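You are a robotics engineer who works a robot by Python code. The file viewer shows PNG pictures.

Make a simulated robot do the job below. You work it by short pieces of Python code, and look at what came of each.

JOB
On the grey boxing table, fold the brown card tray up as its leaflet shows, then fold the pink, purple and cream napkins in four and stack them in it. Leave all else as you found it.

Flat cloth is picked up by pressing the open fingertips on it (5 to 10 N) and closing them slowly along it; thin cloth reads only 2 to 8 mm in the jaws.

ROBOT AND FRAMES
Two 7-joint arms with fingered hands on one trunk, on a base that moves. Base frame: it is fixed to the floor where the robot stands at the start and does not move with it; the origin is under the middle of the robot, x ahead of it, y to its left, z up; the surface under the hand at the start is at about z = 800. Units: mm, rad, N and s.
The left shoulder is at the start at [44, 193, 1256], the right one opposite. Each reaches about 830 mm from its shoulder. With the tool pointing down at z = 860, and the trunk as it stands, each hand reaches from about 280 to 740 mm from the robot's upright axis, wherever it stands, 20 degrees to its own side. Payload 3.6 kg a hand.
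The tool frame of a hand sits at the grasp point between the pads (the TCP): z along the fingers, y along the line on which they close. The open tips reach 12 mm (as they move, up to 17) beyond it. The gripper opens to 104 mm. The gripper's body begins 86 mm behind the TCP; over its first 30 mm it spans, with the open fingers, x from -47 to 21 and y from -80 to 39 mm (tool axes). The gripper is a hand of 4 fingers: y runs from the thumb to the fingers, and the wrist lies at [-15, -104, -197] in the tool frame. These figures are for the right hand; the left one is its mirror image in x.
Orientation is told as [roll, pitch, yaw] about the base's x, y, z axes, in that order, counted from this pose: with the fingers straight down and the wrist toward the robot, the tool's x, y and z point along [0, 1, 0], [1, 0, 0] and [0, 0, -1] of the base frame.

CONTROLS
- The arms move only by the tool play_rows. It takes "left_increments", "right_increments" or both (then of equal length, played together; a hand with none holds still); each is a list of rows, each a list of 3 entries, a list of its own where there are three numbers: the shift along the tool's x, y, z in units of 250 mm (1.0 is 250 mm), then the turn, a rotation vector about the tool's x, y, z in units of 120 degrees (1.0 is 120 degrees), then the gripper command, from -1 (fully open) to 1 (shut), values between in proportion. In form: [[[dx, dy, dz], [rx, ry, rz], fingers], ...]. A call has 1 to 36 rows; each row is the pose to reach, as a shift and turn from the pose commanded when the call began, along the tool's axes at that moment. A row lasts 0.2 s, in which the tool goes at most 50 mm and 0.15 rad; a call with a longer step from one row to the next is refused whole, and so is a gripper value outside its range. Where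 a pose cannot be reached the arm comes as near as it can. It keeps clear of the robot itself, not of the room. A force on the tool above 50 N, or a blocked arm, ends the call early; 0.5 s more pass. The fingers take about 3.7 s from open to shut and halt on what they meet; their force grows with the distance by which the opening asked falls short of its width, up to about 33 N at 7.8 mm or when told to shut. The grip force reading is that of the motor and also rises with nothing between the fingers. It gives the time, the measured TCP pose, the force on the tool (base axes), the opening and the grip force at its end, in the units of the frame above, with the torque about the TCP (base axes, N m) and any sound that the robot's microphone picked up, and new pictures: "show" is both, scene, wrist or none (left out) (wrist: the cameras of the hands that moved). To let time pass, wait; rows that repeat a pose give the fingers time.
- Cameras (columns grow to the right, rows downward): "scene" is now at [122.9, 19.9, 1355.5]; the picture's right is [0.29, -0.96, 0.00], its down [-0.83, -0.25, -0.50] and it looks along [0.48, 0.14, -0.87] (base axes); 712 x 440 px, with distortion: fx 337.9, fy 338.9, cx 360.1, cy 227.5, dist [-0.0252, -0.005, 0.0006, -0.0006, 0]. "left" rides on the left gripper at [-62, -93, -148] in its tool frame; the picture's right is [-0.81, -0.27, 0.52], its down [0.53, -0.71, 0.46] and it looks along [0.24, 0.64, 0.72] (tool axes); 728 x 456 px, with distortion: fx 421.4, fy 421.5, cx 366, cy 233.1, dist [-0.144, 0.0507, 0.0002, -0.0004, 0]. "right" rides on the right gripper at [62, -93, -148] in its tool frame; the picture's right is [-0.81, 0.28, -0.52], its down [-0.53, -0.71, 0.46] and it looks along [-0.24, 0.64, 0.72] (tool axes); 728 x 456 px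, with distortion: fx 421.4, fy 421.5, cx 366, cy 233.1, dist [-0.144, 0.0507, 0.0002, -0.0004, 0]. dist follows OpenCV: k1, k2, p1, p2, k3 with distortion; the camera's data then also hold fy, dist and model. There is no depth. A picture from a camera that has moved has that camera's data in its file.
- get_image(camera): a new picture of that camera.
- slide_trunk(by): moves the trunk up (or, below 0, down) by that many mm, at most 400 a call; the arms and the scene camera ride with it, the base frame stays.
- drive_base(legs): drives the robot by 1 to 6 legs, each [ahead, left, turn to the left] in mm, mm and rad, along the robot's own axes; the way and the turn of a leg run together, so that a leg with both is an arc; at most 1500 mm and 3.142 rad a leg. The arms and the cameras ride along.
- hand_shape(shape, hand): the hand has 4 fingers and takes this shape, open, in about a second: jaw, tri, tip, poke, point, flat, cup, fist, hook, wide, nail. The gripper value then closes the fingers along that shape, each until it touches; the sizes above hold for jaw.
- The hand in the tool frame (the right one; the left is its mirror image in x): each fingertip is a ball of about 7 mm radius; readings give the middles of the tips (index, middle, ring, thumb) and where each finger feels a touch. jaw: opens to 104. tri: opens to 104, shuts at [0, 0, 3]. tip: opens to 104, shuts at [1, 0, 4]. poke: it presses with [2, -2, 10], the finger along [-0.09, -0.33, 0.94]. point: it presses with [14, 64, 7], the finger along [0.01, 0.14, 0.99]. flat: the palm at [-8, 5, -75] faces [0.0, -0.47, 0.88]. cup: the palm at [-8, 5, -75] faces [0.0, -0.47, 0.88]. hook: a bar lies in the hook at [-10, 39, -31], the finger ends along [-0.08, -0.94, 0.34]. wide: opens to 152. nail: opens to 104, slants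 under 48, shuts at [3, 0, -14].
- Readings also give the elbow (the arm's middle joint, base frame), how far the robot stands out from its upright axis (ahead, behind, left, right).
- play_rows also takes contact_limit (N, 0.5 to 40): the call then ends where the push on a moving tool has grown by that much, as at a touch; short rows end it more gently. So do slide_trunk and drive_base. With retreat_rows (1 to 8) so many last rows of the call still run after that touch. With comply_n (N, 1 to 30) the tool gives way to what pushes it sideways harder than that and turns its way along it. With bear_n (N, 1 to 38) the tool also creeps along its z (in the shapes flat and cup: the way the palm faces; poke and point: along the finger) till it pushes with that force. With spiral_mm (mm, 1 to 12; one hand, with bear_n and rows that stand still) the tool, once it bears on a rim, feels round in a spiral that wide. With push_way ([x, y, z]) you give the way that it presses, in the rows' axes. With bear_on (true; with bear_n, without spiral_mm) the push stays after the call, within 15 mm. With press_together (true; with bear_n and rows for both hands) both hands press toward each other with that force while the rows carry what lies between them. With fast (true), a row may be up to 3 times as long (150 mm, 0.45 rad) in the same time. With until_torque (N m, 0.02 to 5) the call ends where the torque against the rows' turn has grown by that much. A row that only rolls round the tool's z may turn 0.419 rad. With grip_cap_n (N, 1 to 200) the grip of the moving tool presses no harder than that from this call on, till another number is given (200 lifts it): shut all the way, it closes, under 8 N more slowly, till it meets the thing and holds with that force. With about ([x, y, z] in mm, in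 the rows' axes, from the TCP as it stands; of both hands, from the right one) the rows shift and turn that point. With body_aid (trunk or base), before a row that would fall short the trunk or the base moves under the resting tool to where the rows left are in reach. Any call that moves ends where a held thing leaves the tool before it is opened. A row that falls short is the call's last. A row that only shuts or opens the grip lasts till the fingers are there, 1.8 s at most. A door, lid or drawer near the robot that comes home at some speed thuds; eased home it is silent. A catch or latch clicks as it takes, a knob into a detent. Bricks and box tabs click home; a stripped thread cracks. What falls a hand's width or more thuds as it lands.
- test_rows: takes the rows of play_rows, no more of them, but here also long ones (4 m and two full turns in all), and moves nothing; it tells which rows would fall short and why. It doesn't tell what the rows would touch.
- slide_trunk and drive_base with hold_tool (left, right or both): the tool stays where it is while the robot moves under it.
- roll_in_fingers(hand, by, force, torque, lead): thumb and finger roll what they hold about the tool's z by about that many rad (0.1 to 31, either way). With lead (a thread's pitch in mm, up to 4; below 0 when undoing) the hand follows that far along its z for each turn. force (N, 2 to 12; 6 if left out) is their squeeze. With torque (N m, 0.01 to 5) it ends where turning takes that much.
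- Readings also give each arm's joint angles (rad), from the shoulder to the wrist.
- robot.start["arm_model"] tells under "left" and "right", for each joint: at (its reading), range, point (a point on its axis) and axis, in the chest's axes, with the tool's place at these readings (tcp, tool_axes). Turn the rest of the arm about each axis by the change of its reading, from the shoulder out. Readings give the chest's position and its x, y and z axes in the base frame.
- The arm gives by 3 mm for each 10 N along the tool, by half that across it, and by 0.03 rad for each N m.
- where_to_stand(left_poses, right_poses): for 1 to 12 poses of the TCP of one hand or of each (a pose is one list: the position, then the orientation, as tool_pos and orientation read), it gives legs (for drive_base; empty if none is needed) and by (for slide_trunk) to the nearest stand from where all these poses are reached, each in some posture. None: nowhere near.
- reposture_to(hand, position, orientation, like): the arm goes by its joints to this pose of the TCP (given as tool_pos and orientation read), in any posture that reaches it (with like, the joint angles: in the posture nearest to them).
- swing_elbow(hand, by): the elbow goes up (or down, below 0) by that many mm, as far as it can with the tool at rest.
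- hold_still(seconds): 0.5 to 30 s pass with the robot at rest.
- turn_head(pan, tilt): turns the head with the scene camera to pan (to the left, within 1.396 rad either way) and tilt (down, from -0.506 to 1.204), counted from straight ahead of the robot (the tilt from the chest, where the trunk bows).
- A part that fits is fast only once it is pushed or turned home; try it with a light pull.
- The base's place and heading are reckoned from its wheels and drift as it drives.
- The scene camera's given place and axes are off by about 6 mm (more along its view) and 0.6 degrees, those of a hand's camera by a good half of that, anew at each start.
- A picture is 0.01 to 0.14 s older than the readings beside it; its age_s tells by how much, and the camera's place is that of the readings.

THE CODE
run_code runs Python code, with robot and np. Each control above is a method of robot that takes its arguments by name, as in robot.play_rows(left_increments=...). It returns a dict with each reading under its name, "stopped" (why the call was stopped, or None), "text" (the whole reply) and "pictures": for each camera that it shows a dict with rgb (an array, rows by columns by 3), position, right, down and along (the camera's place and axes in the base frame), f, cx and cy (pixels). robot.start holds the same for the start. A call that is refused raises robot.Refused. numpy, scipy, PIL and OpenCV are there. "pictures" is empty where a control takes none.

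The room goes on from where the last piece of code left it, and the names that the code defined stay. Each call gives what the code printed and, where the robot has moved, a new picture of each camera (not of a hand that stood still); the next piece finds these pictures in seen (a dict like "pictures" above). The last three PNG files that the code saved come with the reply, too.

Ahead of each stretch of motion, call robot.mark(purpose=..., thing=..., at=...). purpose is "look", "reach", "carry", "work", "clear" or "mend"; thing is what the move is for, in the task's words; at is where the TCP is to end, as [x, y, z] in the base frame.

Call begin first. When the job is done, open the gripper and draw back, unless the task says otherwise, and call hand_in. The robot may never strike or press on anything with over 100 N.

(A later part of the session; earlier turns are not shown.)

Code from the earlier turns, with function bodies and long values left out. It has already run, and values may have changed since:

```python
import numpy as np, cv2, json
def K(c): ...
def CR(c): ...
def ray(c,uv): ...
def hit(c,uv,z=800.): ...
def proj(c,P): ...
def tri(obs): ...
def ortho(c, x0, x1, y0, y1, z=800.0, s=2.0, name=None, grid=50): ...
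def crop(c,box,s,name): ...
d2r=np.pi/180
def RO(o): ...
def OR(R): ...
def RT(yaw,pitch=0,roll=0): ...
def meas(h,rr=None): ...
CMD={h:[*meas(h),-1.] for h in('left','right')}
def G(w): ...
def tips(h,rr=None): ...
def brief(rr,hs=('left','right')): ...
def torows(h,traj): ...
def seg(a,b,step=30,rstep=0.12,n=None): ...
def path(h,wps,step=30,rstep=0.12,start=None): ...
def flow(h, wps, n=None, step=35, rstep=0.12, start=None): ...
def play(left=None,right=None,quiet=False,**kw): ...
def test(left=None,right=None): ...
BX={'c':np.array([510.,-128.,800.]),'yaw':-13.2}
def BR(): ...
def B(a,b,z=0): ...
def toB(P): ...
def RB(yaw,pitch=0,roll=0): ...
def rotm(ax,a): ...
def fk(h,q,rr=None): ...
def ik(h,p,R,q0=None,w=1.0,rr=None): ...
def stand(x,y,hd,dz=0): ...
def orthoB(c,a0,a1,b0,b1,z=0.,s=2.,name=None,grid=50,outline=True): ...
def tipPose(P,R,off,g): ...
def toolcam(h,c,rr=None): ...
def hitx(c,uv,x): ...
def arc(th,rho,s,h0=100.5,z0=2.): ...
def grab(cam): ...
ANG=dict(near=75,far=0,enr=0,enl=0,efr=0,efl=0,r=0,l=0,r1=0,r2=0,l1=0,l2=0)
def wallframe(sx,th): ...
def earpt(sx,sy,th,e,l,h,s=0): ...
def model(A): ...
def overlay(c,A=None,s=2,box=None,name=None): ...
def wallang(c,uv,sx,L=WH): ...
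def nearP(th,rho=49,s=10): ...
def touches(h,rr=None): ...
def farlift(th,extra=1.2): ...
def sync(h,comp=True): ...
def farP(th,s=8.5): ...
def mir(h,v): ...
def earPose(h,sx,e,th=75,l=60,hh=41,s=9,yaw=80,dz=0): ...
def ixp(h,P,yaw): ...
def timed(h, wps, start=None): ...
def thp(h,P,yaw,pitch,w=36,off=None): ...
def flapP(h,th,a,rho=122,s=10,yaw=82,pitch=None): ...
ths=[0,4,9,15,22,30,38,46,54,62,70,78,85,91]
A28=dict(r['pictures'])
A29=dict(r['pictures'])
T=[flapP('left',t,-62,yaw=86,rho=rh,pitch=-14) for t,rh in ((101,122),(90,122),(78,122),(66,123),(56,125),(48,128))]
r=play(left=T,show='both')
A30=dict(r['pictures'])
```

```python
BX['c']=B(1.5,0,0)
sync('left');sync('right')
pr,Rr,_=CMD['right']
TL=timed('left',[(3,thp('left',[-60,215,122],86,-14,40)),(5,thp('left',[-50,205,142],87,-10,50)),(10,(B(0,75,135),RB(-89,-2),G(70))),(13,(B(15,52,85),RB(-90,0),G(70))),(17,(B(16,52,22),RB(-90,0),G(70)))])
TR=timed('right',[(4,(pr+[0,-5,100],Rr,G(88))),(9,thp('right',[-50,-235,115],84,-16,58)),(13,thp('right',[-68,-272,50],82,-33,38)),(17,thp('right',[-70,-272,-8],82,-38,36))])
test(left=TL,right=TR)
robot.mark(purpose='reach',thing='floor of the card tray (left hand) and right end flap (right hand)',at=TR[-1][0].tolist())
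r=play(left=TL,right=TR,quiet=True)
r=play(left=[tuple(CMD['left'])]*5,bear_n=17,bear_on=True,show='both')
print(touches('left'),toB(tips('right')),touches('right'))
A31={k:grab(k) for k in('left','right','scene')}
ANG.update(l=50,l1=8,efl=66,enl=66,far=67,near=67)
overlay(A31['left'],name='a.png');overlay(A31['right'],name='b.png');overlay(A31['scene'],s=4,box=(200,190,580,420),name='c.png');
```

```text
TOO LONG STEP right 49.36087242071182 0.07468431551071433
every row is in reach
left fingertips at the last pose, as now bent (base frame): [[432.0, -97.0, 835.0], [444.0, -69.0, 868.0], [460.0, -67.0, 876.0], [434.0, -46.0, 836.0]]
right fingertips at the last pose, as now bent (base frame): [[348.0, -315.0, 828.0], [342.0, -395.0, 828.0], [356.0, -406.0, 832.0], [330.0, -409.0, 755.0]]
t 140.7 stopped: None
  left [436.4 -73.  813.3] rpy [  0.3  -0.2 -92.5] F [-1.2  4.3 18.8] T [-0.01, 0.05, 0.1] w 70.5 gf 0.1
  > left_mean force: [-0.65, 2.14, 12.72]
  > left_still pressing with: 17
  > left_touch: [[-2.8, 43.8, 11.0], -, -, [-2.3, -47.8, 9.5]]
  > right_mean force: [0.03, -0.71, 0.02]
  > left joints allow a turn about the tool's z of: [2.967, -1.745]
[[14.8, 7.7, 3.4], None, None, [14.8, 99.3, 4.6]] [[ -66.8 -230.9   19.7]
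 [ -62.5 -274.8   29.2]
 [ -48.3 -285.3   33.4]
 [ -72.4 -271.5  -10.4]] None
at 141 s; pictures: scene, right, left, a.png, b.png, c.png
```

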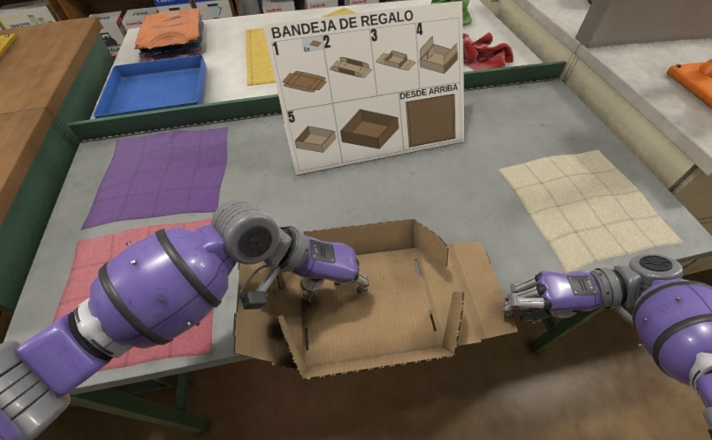

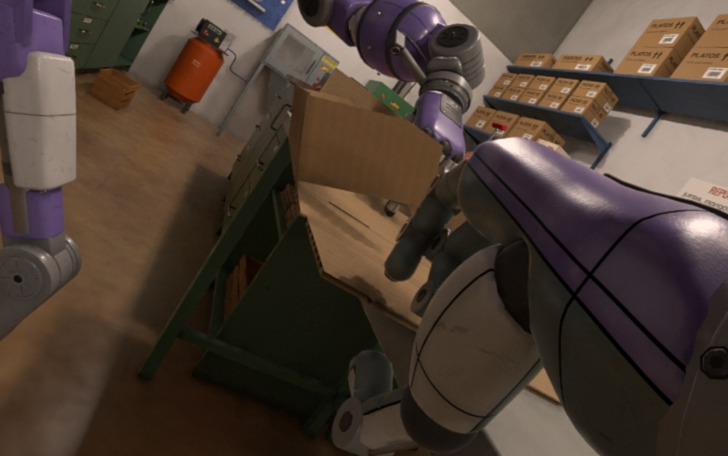

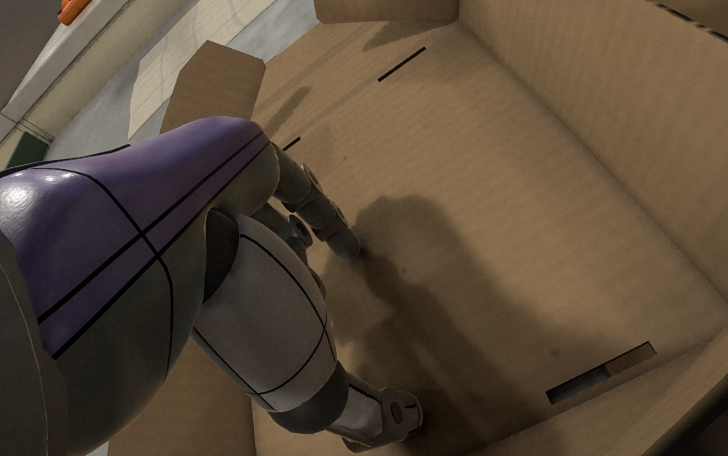

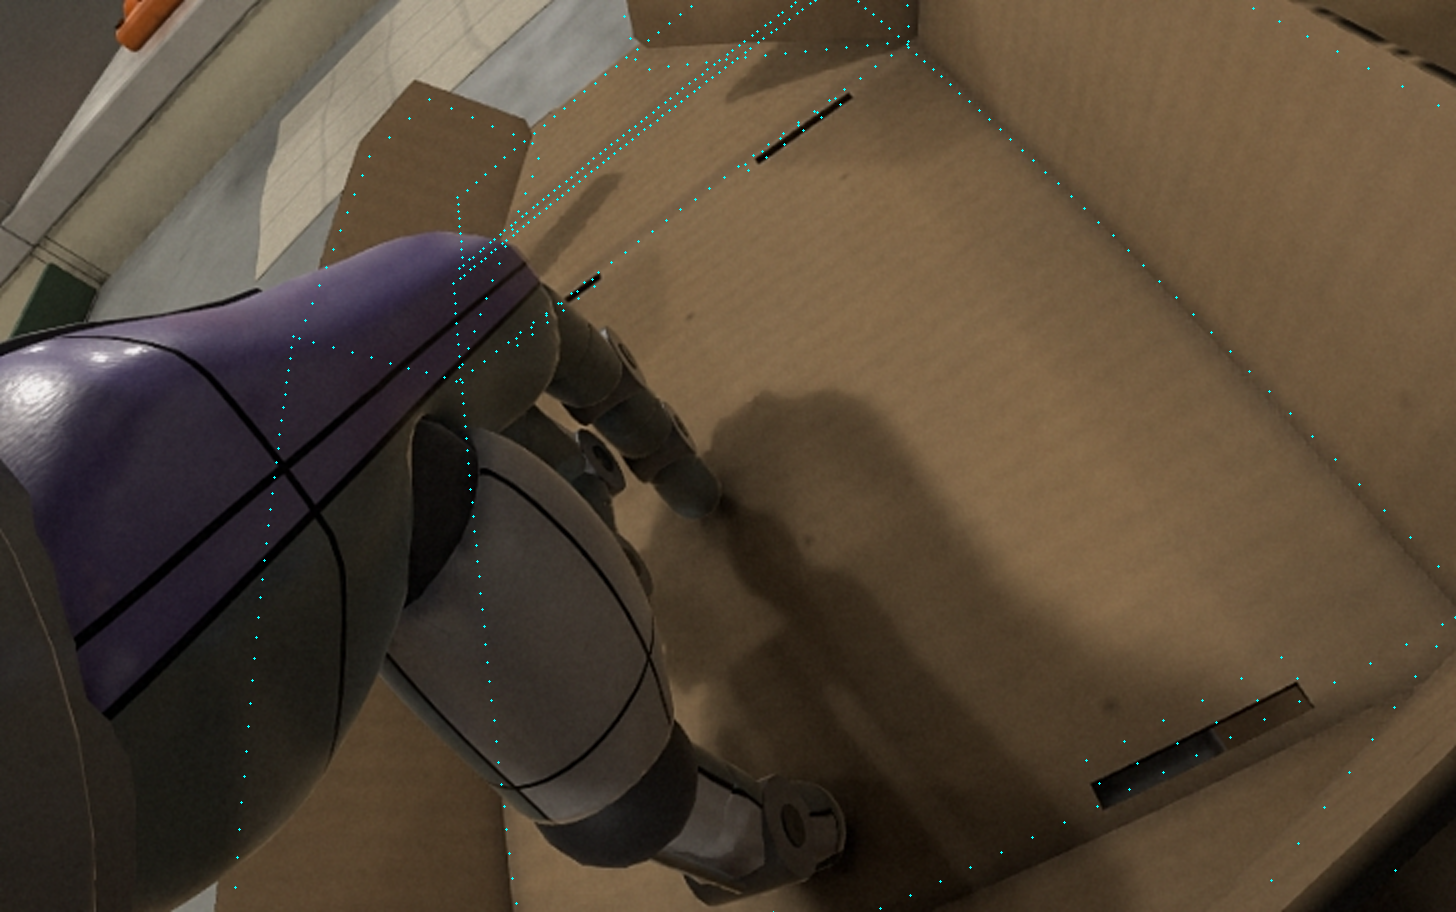

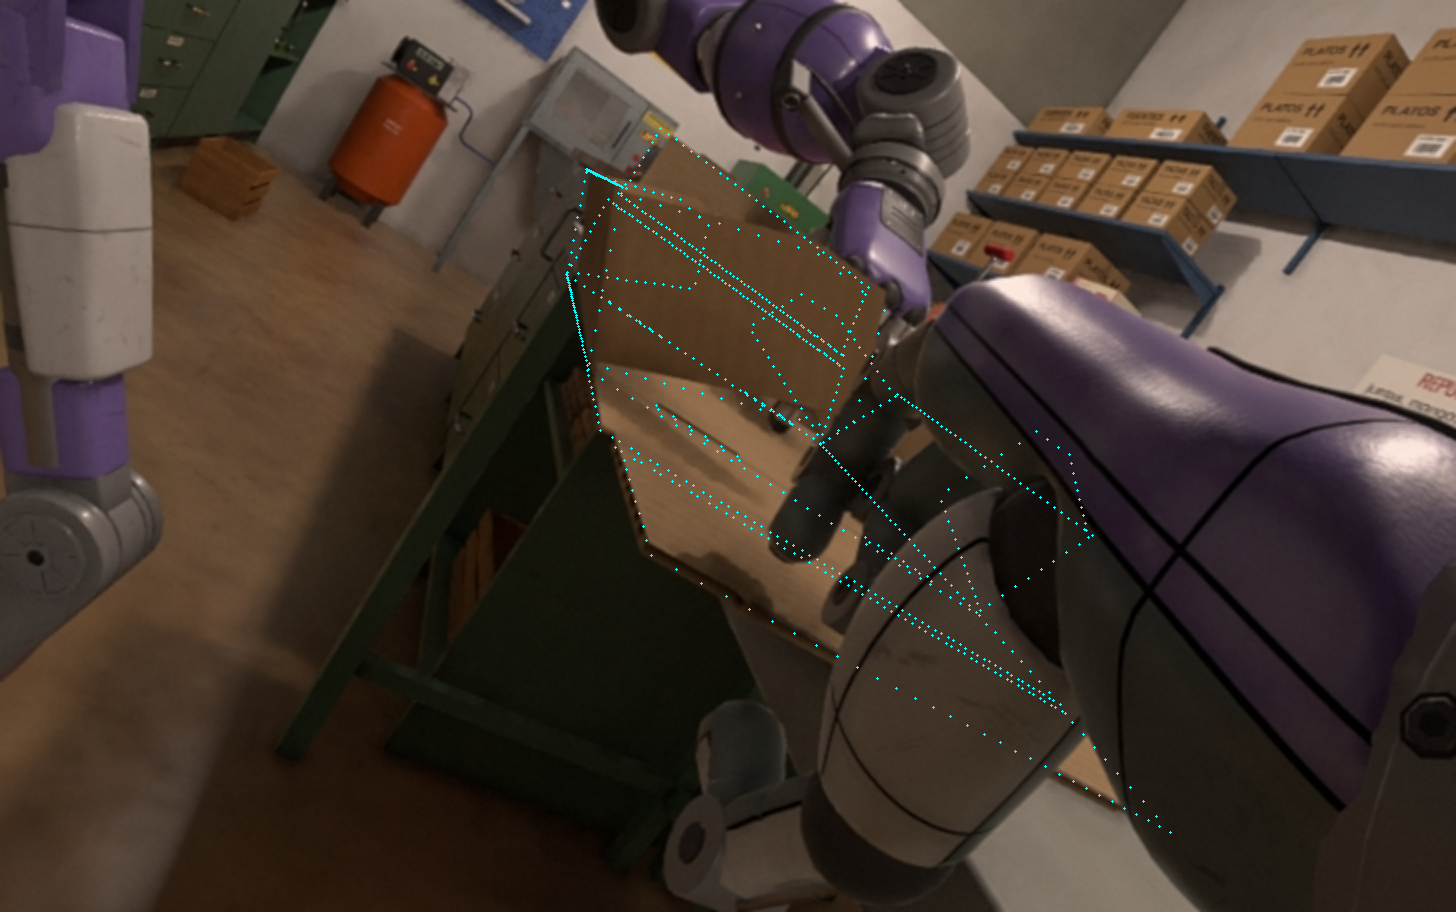

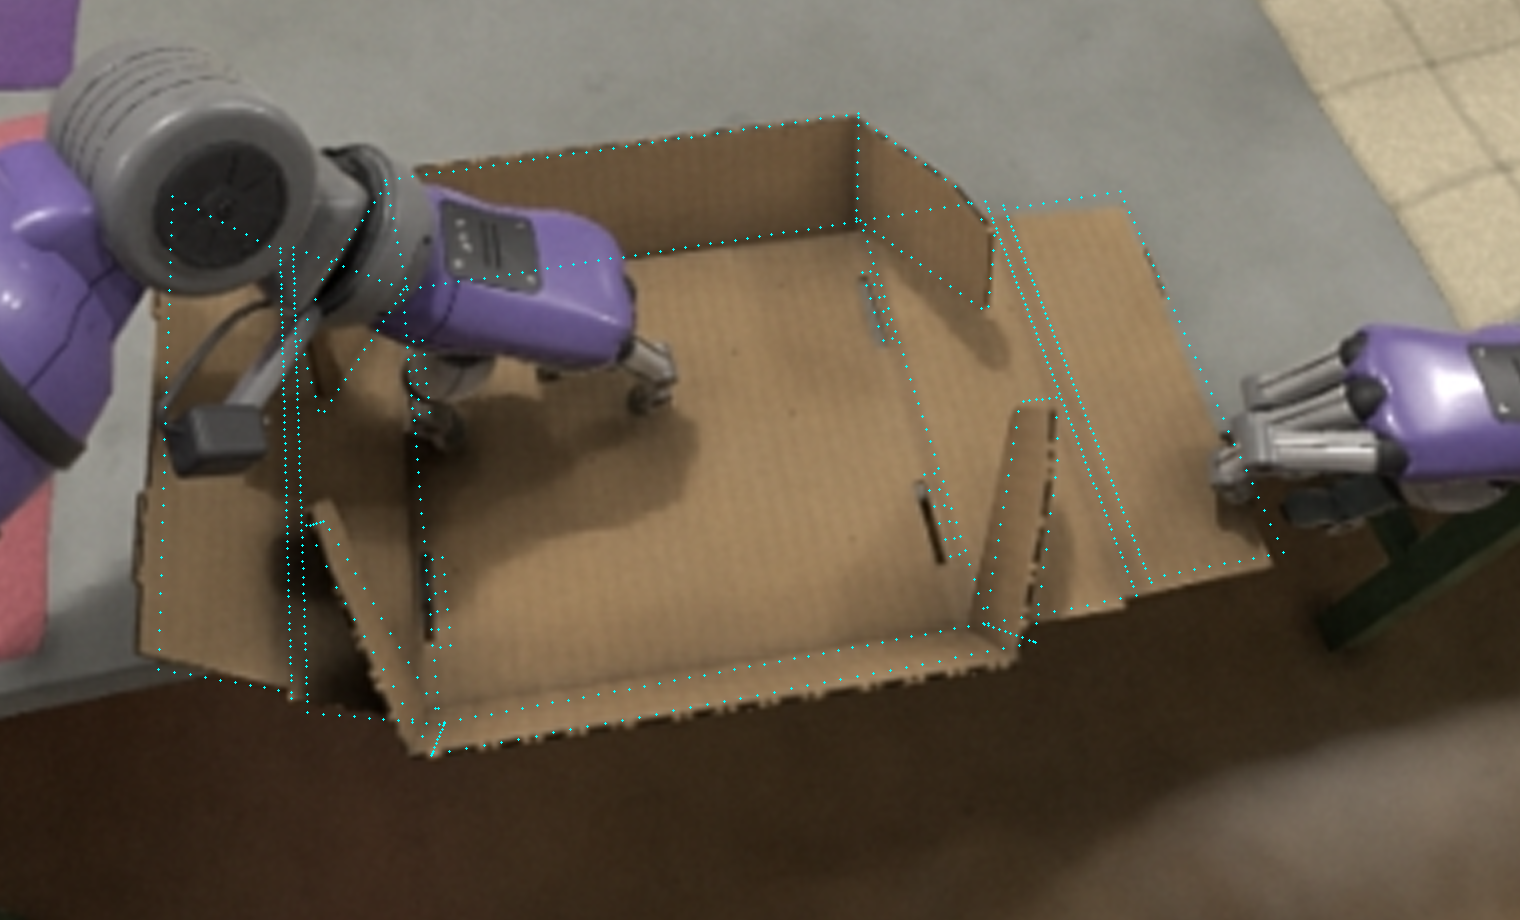

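```python
BX['c']=B(-1,1.5,0);sync('right')
ths=[0,4,9,15,22,30,38,46,54,62,70,78,85,91,96,100,103]
T=path('right',[thp('right',[-70,-245,-9],82,-38)],step=14)+[flapP('right',t,np.interp(t,[6,60],[-70,-52]),yaw=np.interp(t,[0,60],[82,88])) for t in ths]
test(right=T)
robot.mark(purpose='work',thing='right end wall of the card tray',at=T[-1][0].tolist())
r=play(right=T,show='both');print(toB(tips('right')),touches('right'));A32=dict(r['pictures']);A32['left']=grab('left')
ANG.update(r=96,r1=6,r2=6,efr=98,enr=98)
overlay(A32['left'],name='a.png');overlay(A32['right'],name='b.png');
```

```text
every row is in reach
right fingertips at the last pose, as now bent (base frame): [[364.0, -166.0, 931.0], [372.0, -202.0, 957.0], [387.0, -209.0, 964.0], [360.0, -216.0, 921.0]]
t 145.0 stopped: None
  right [ 363.4 -187.9  913.1] rpy [  0.3 -13.9  85.2] F [ 0.1 -2.1  0.7] T [0.07, -0.07, -0.04] w 35.6 gf 0.0
  > left_still pressing with: 17
  > left_touch: [[-3.2, 46.3, 10.6], -, -, [-2.9, -48.8, 9.6]]
  > right_touch: [-, -, -, [-1.7, -19.4, -7.8]]
  > right joints allow a turn about the tool's z of: [2.443, -2.793]
[[-49.9 -47.2 132.8]
 [-40.5 -82.8 159. ]
 [-25.  -89.4 166. ]
 [-50.4 -96.2 123.9]] [None, None, None, [-48.0, -89.1, 117.0]]
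at 145 s; pictures: scene, right, a.png, b.png
```

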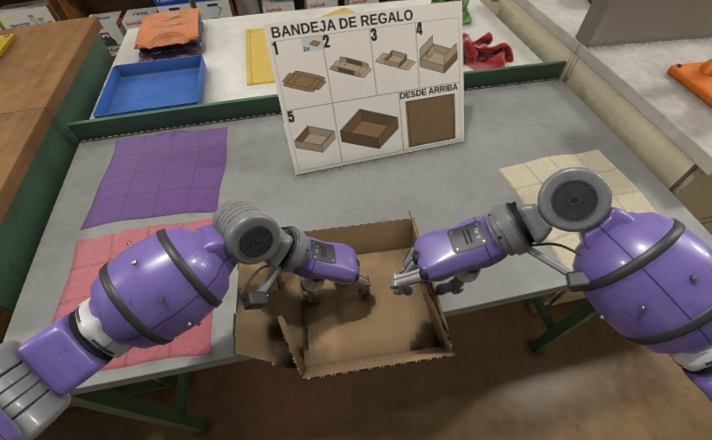

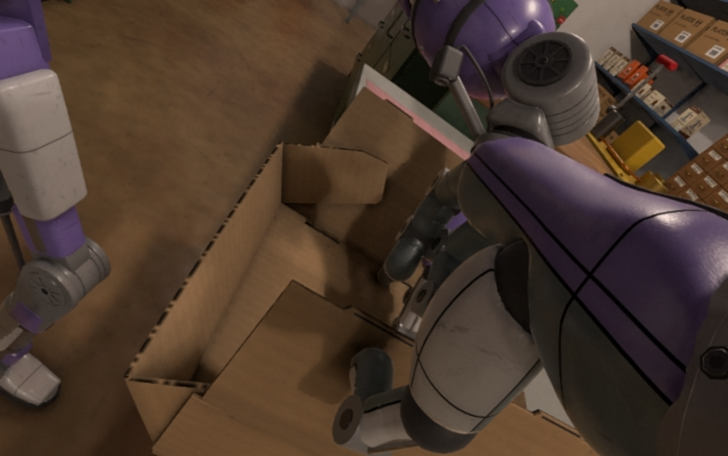

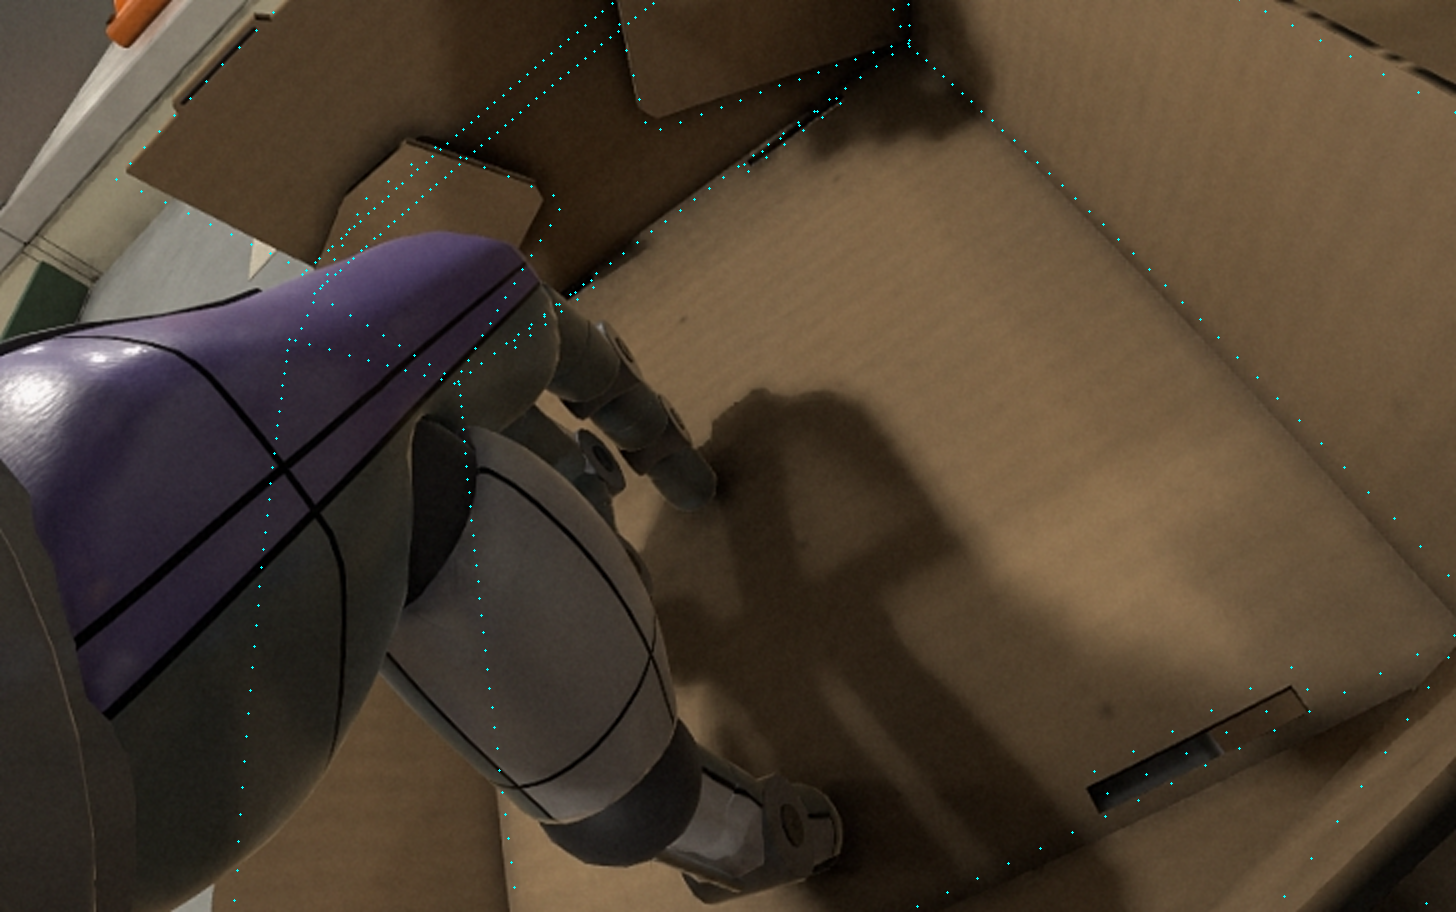

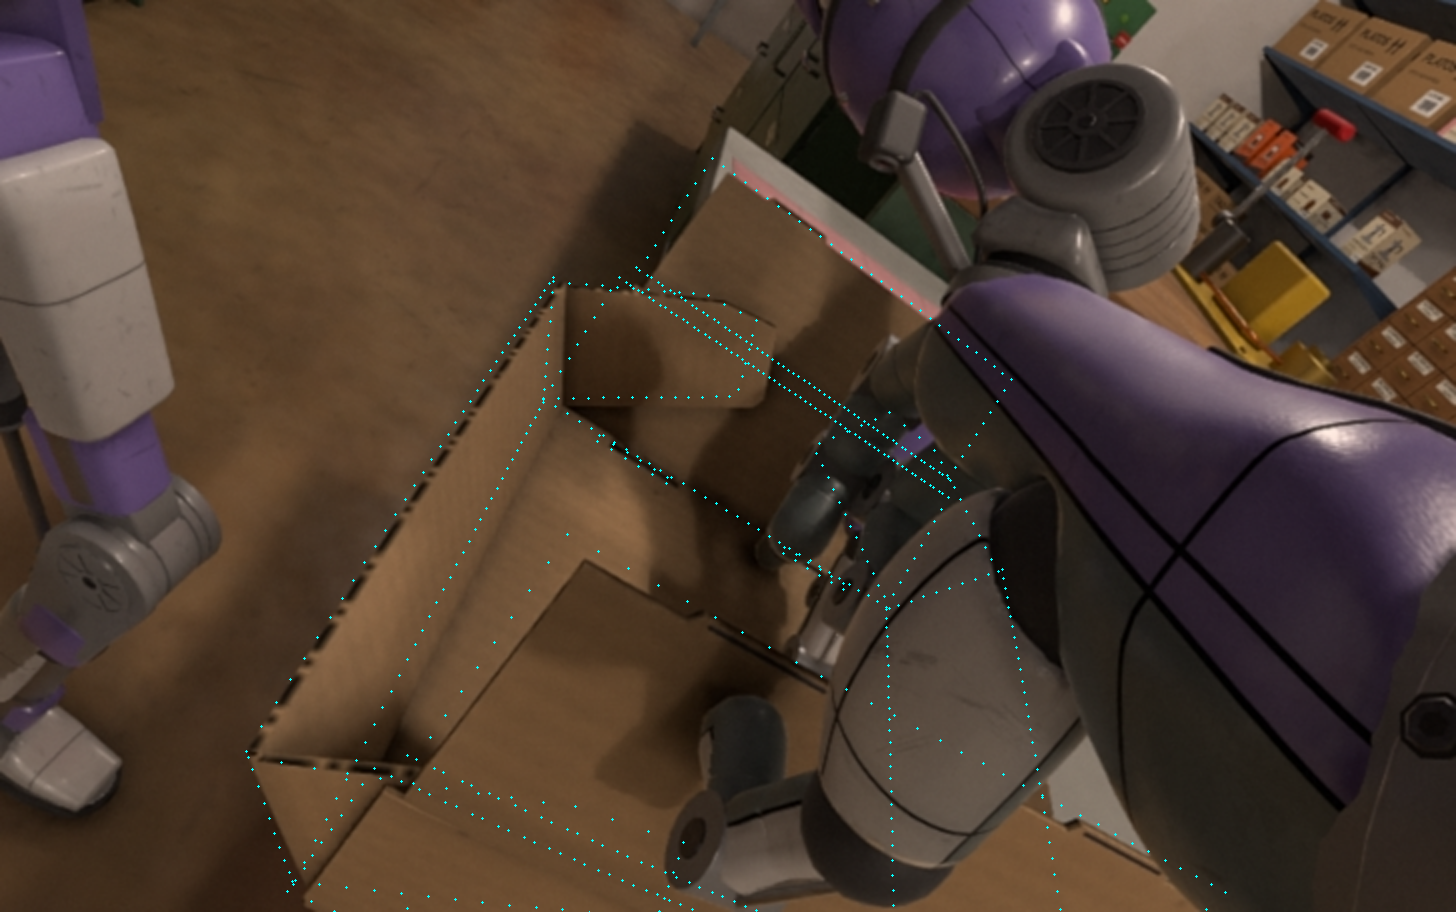

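```python
def inner(phi,r=48,s=10,H1=(110,66.)):
    t=phi*d2r
    return (H1[0]-8*np.sin(t/2)-r*np.sin(t)+s*np.cos(t), H1[1]+8*np.cos(t/2)+r*np.cos(t)+s*np.sin(t))
def innerT(h,phi,a,pitch=-14):
    b,z=inner(phi);return thp(h,[a,b if h=='left' else -b,z],88,pitch)
T=[innerT('right',p,-50,np.interp(p,[25,100],[-14,-8])) for p in (32,41,50,59,68,76)]
robot.mark(purpose='work',thing='right inner wall of the card tray',at=T[-1][0].tolist())
r=play(right=T,show='both');print(toB(tips('right')),touches('right'));A33=dict(r['pictures']);A33['left']=grab('left')
ANG.update(r=93,r1=36,r2=36,efr=95,enr=95,near=85,far=85)
overlay(A33['left'],name='a.png');overlay(A33['right'],name='b.png');
```

```text
t 146.7 stopped: None
  right [ 366.8 -153.5  884.4] rpy [  0.  -10.1  85.4] F [-0.6 -1.8  4.2] T [0.02, -0.02, -0.02] w 35.9 gf 0.1
  > left_still pressing with: 17
  > left_touch: [[-2.6, 43.1, 10.2], -, -, [-0.8, -41.5, 11.2]]
  > right_touch: [-, -, -, [-2.5, -19.2, -7.9]]
  > right joints allow a turn about the tool's z of: [2.094, -3.665]
[[-48.3 -11.4 102.7]
 [-38.8 -45.3 131.1]
 [-23.4 -51.3 138.7]
 [-48.5 -61.4  95.6]] [None, None, None, [-45.4, -54.2, 89.8]]
at 147 s; pictures: scene, right, a.png, b.png
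```

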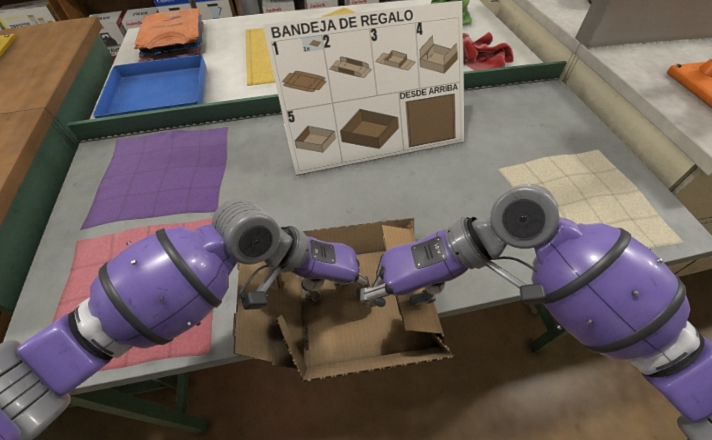

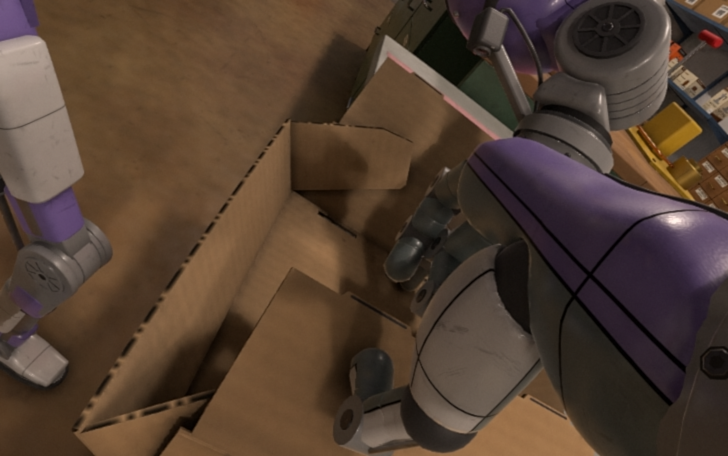

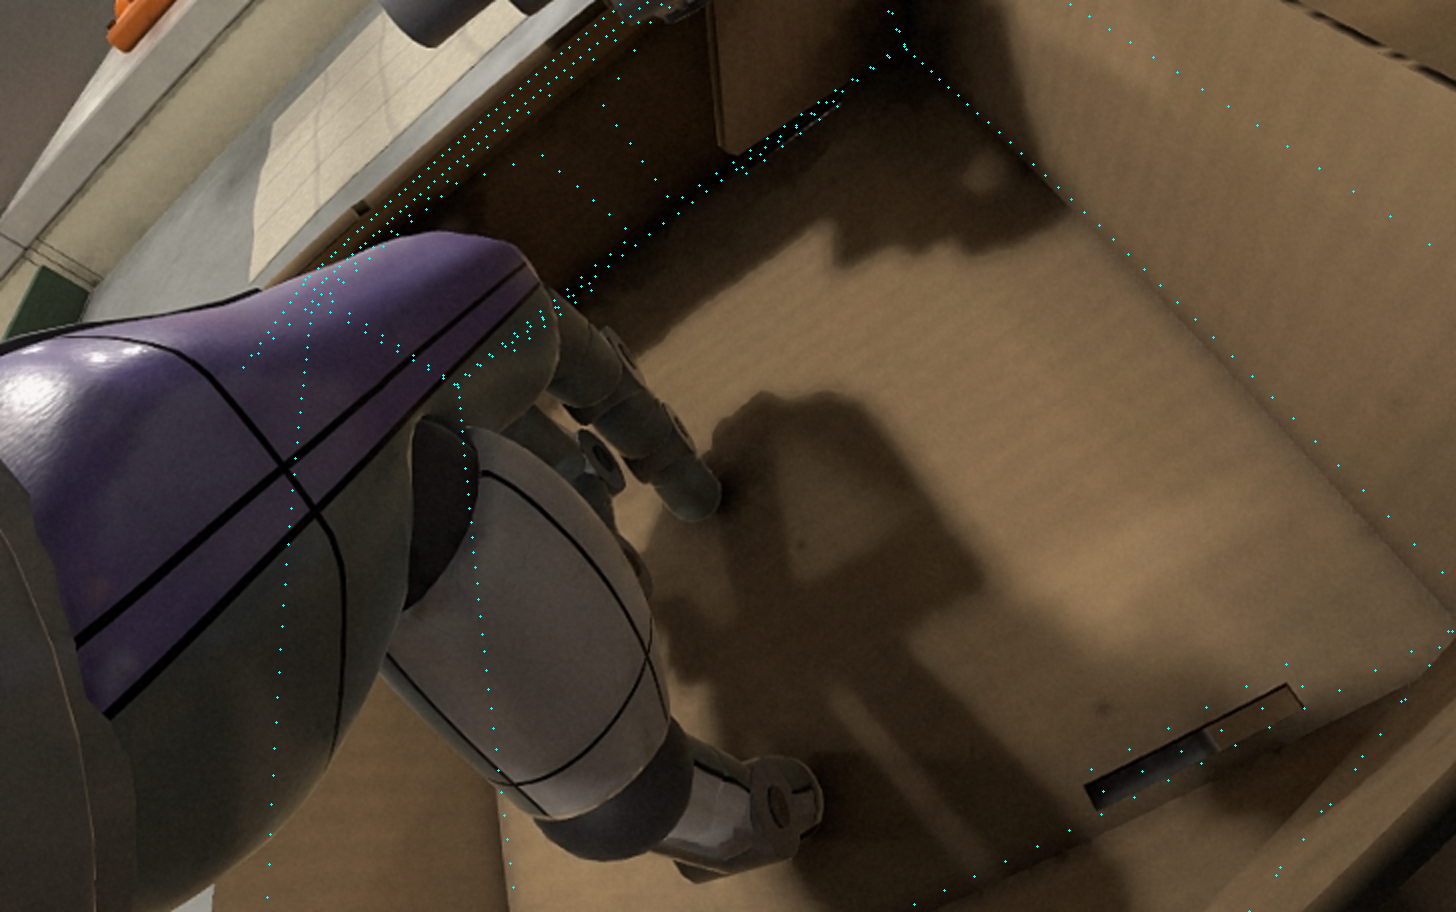

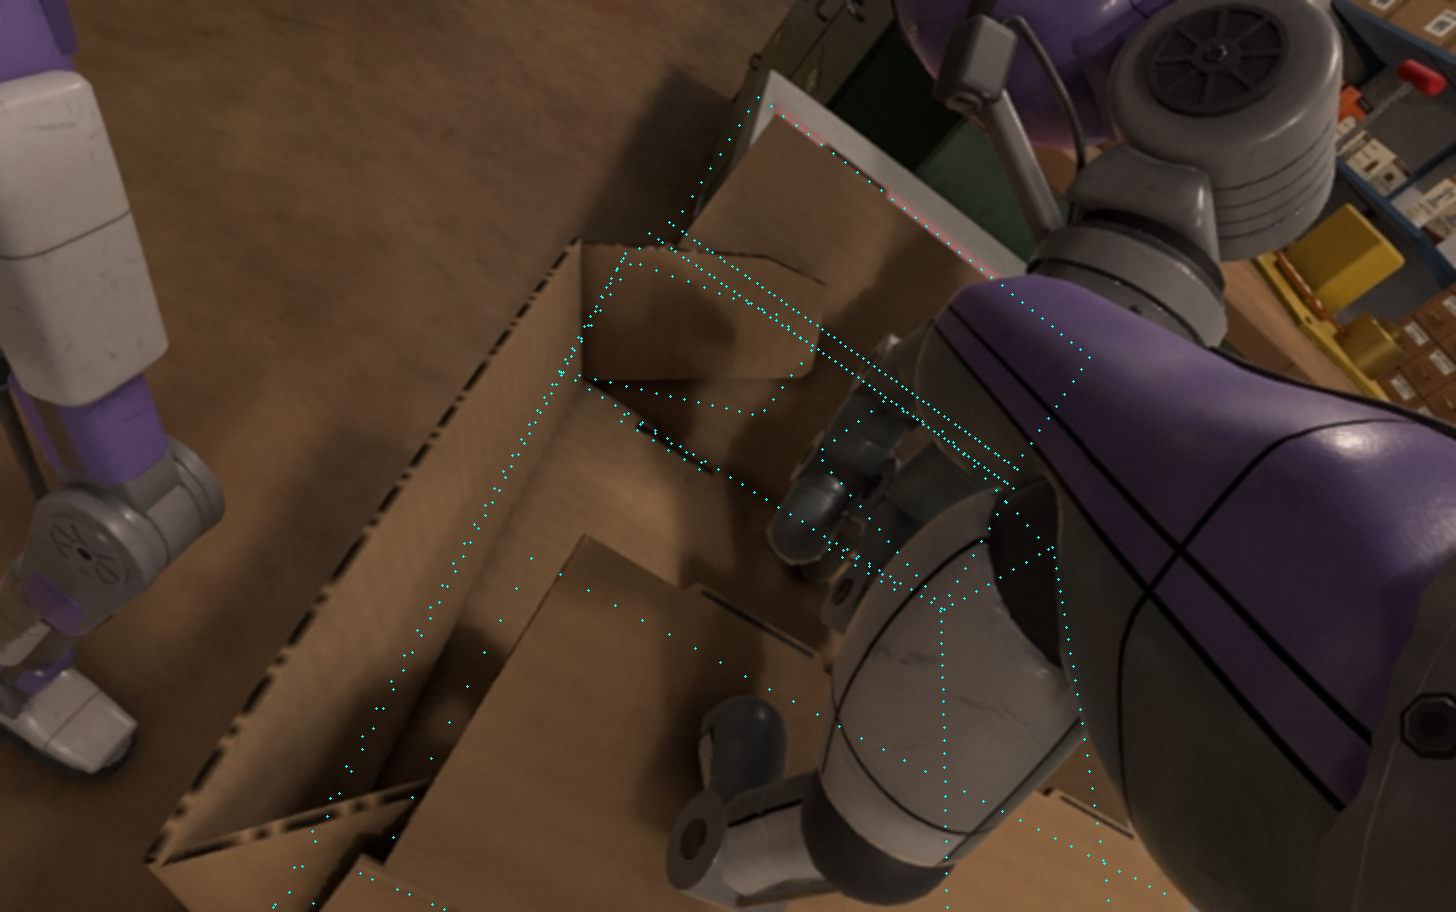

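```python
T=[thp('right',[-50,-b,z],88,-8) for b,z in((57,88),(54,81),(52,75),(52,70))]
r=play(right=T,show='both');print(toB(tips('right')),touches('right'));A34=dict(r['pictures']);A34['left']=grab('left')
ANG.update(r=96,r1=45,r2=45,efr=100,enr=100,near=85,far=85)
overlay(A34['left'],name='a.png');overlay(A34['right'],name='b.png');crop(A34['scene'],(220,190,480,400),5,'c.png')
```

```text
t 148.0 stopped: None
  right [ 368.  -145.7  867.2] rpy [-0.4 -7.3 85.2] F [-1.9 -4.5 23.6] T [-0.51, -0.01, -0.05] w 36.2 gf 0.2
  > left_still pressing with: 17
  > left_touch: [[-3.0, 43.3, 10.6], -, -, [-1.1, -41.3, 10.2]]
  > right_touch: [-, -, -, [-1.3, -24.9, -9.3]]
  > right joints allow a turn about the tool's z of: [1.92, -3.665]
[[-47.4  -2.8  84.3]
 [-38.3 -35.2 114.5]
 [-23.  -40.9 122.4]
 [-49.3 -52.6  80.6]] [None, None, None, [-46.1, -51.9, 74.3]]
at 148 s; pictures: scene, right, a.png, b.png, c.png
```

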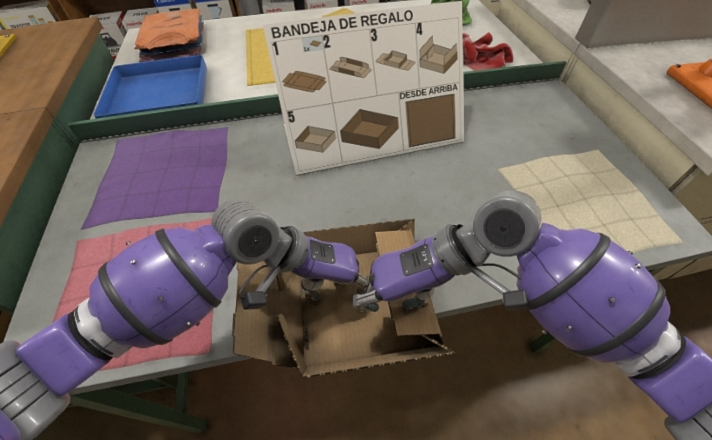

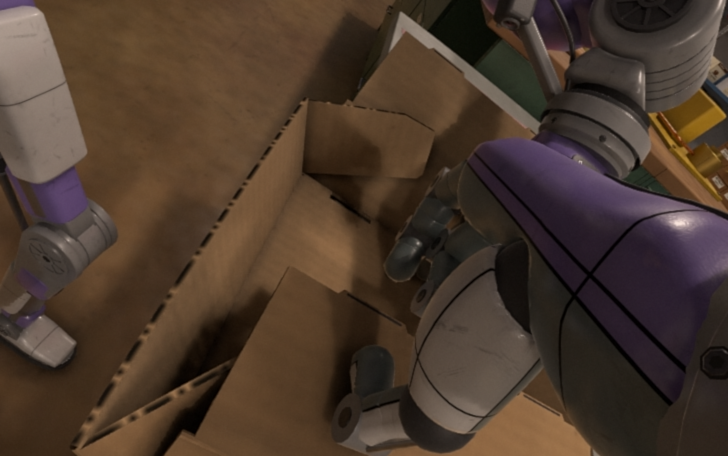

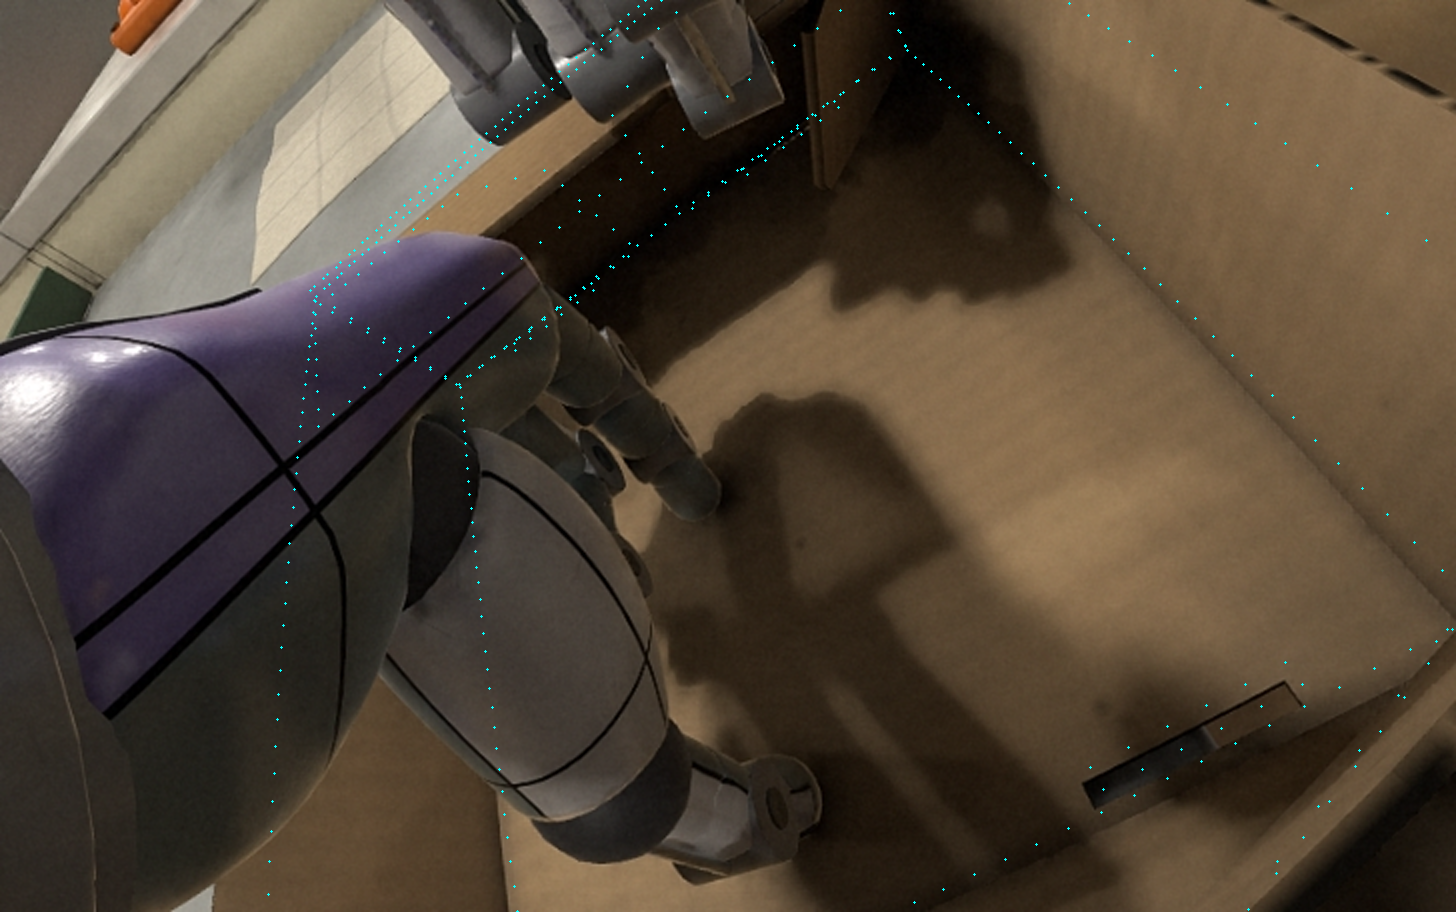

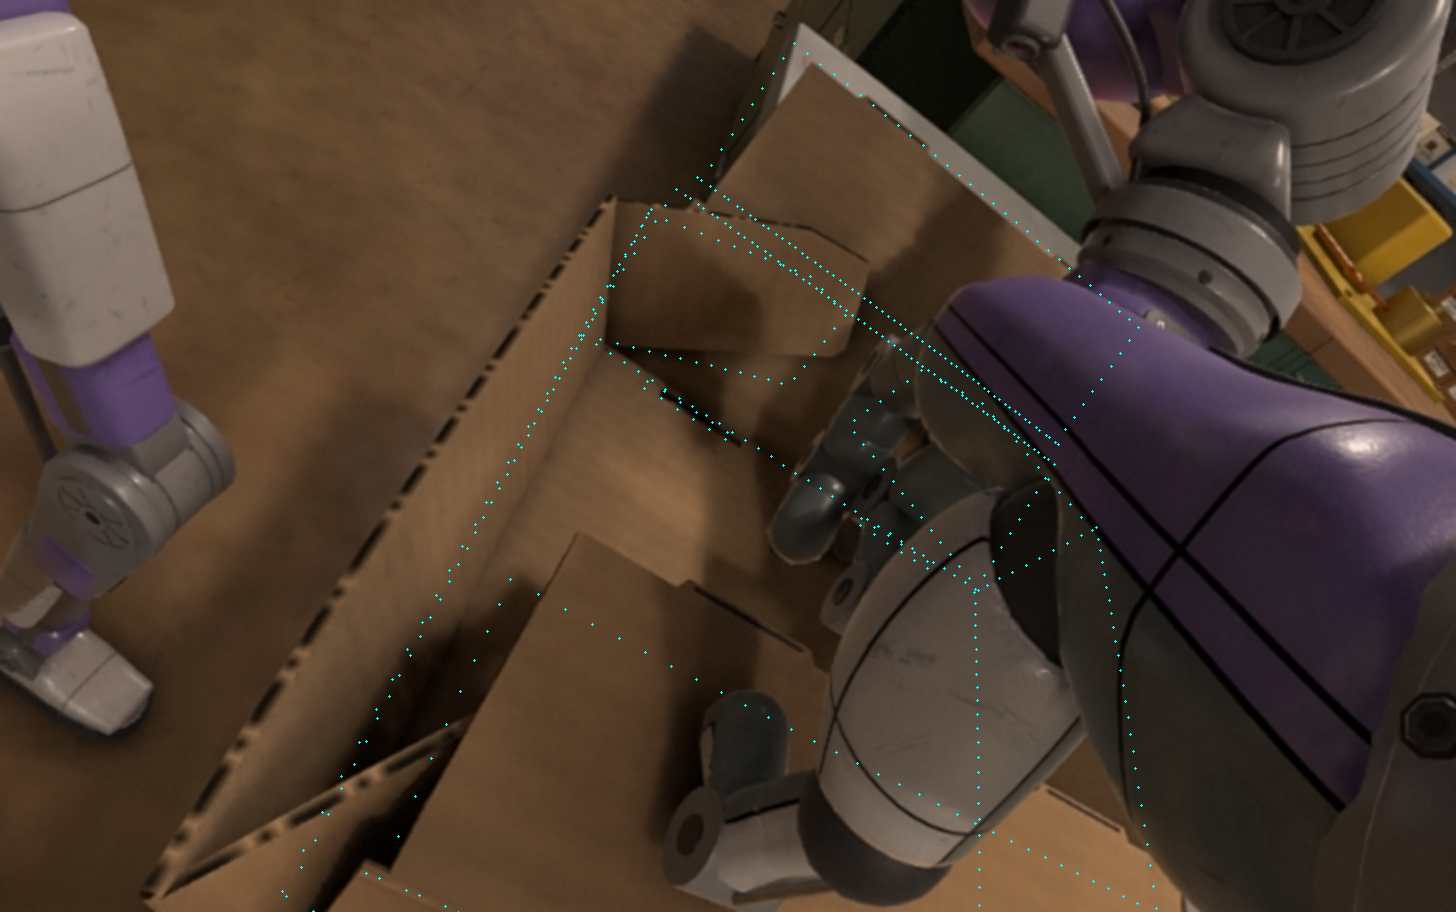

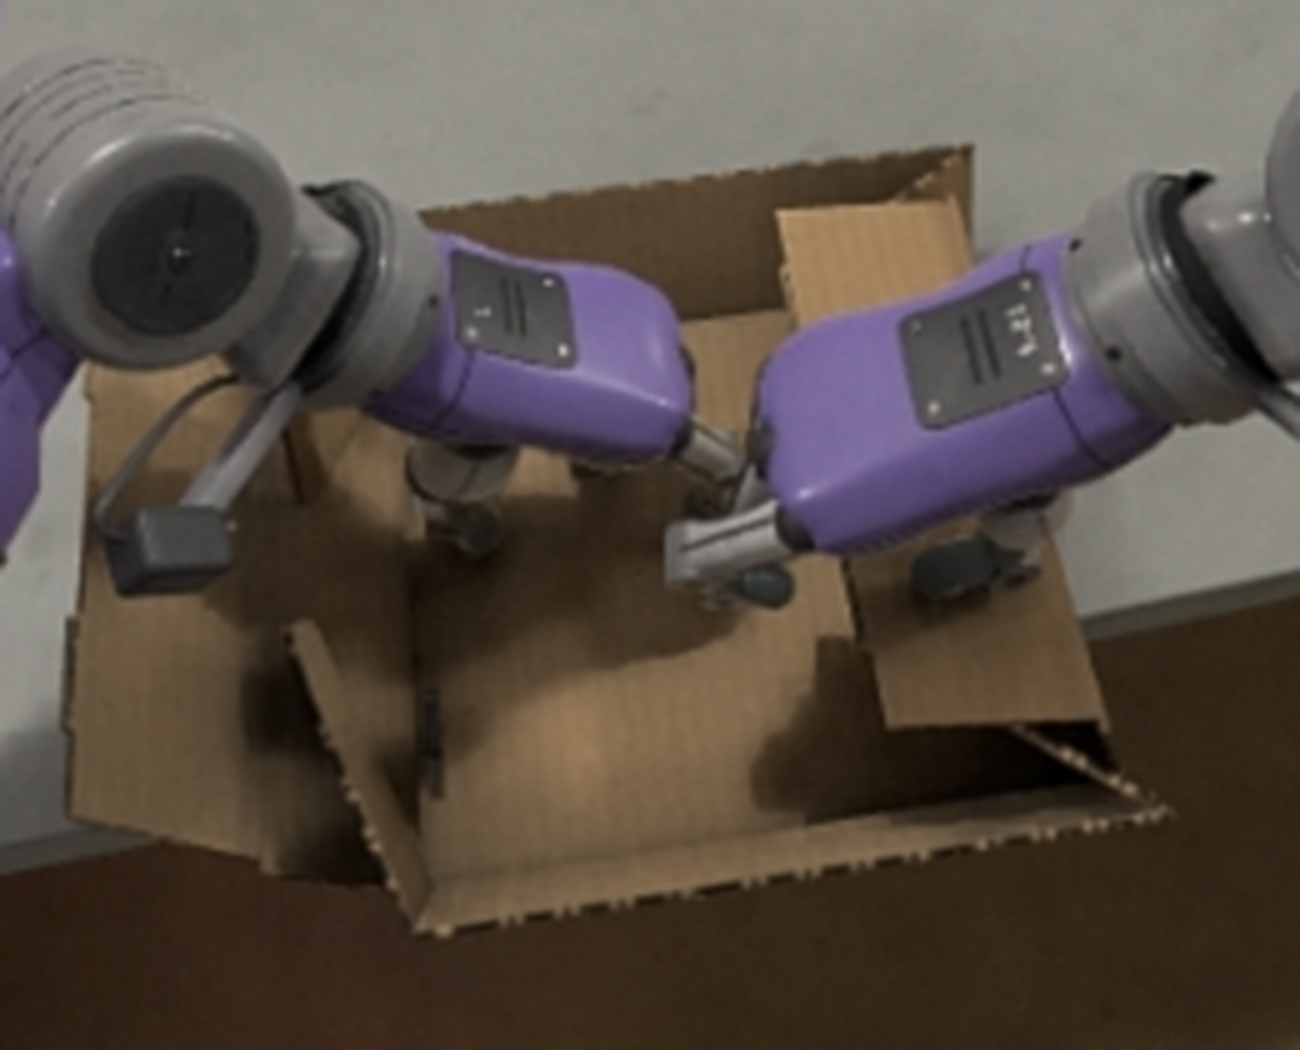

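```python
robot.mark(purpose='mend',thing='right end wall, wedged between the ears',at=thp('right',[-50,-80,79],88,-8)[0].tolist())
T=[thp('right',[-50,-b,z],88,-8) for b,z in((53,78),(55,82),(60,83),(66,82),(72,81),(77,80),(80,79))]
r=play(right=T,show='both');print(toB(tips('right')),touches('right'));A35=dict(r['pictures']);A35['left']=grab('left')
ANG.update(r=86,r1=47,r2=47,efr=95,enr=95,near=85,far=85)
overlay(A35['left'],name='a.png');overlay(A35['right'],name='b.png');crop(A35['scene'],(220,190,480,400),5,'c.png')
```

```text
t 149.9 stopped: None
  right [ 364.4 -171.6  866.8] rpy [ 0.4 -8.  85.2] F [0.1 1.9 4.9] T [0.04, -0.04, -0.05] w 40.2 gf 5.1
  > left_still pressing with: 17
  > left_touch: [[-2.6, 47.0, 10.2], -, -, [-2.0, -43.0, 10.5]]
  > right_touch: [[-2.1, 22.9, -8.5], -, -, [-2.0, -20.5, -7.8]]
  > right joints allow a turn about the tool's z of: [2.094, -3.491]
[[-48.6 -27.9  84.9]
 [-39.3 -61.8 114.7]
 [-23.9 -67.8 122.8]
 [-52.  -80.2  79.9]] [[-45.9, -30.6, 79.4], None, None, [-47.5, -73.4, 72.6]]
at 150 s; pictures: scene, right, a.png, b.png, c.png
```

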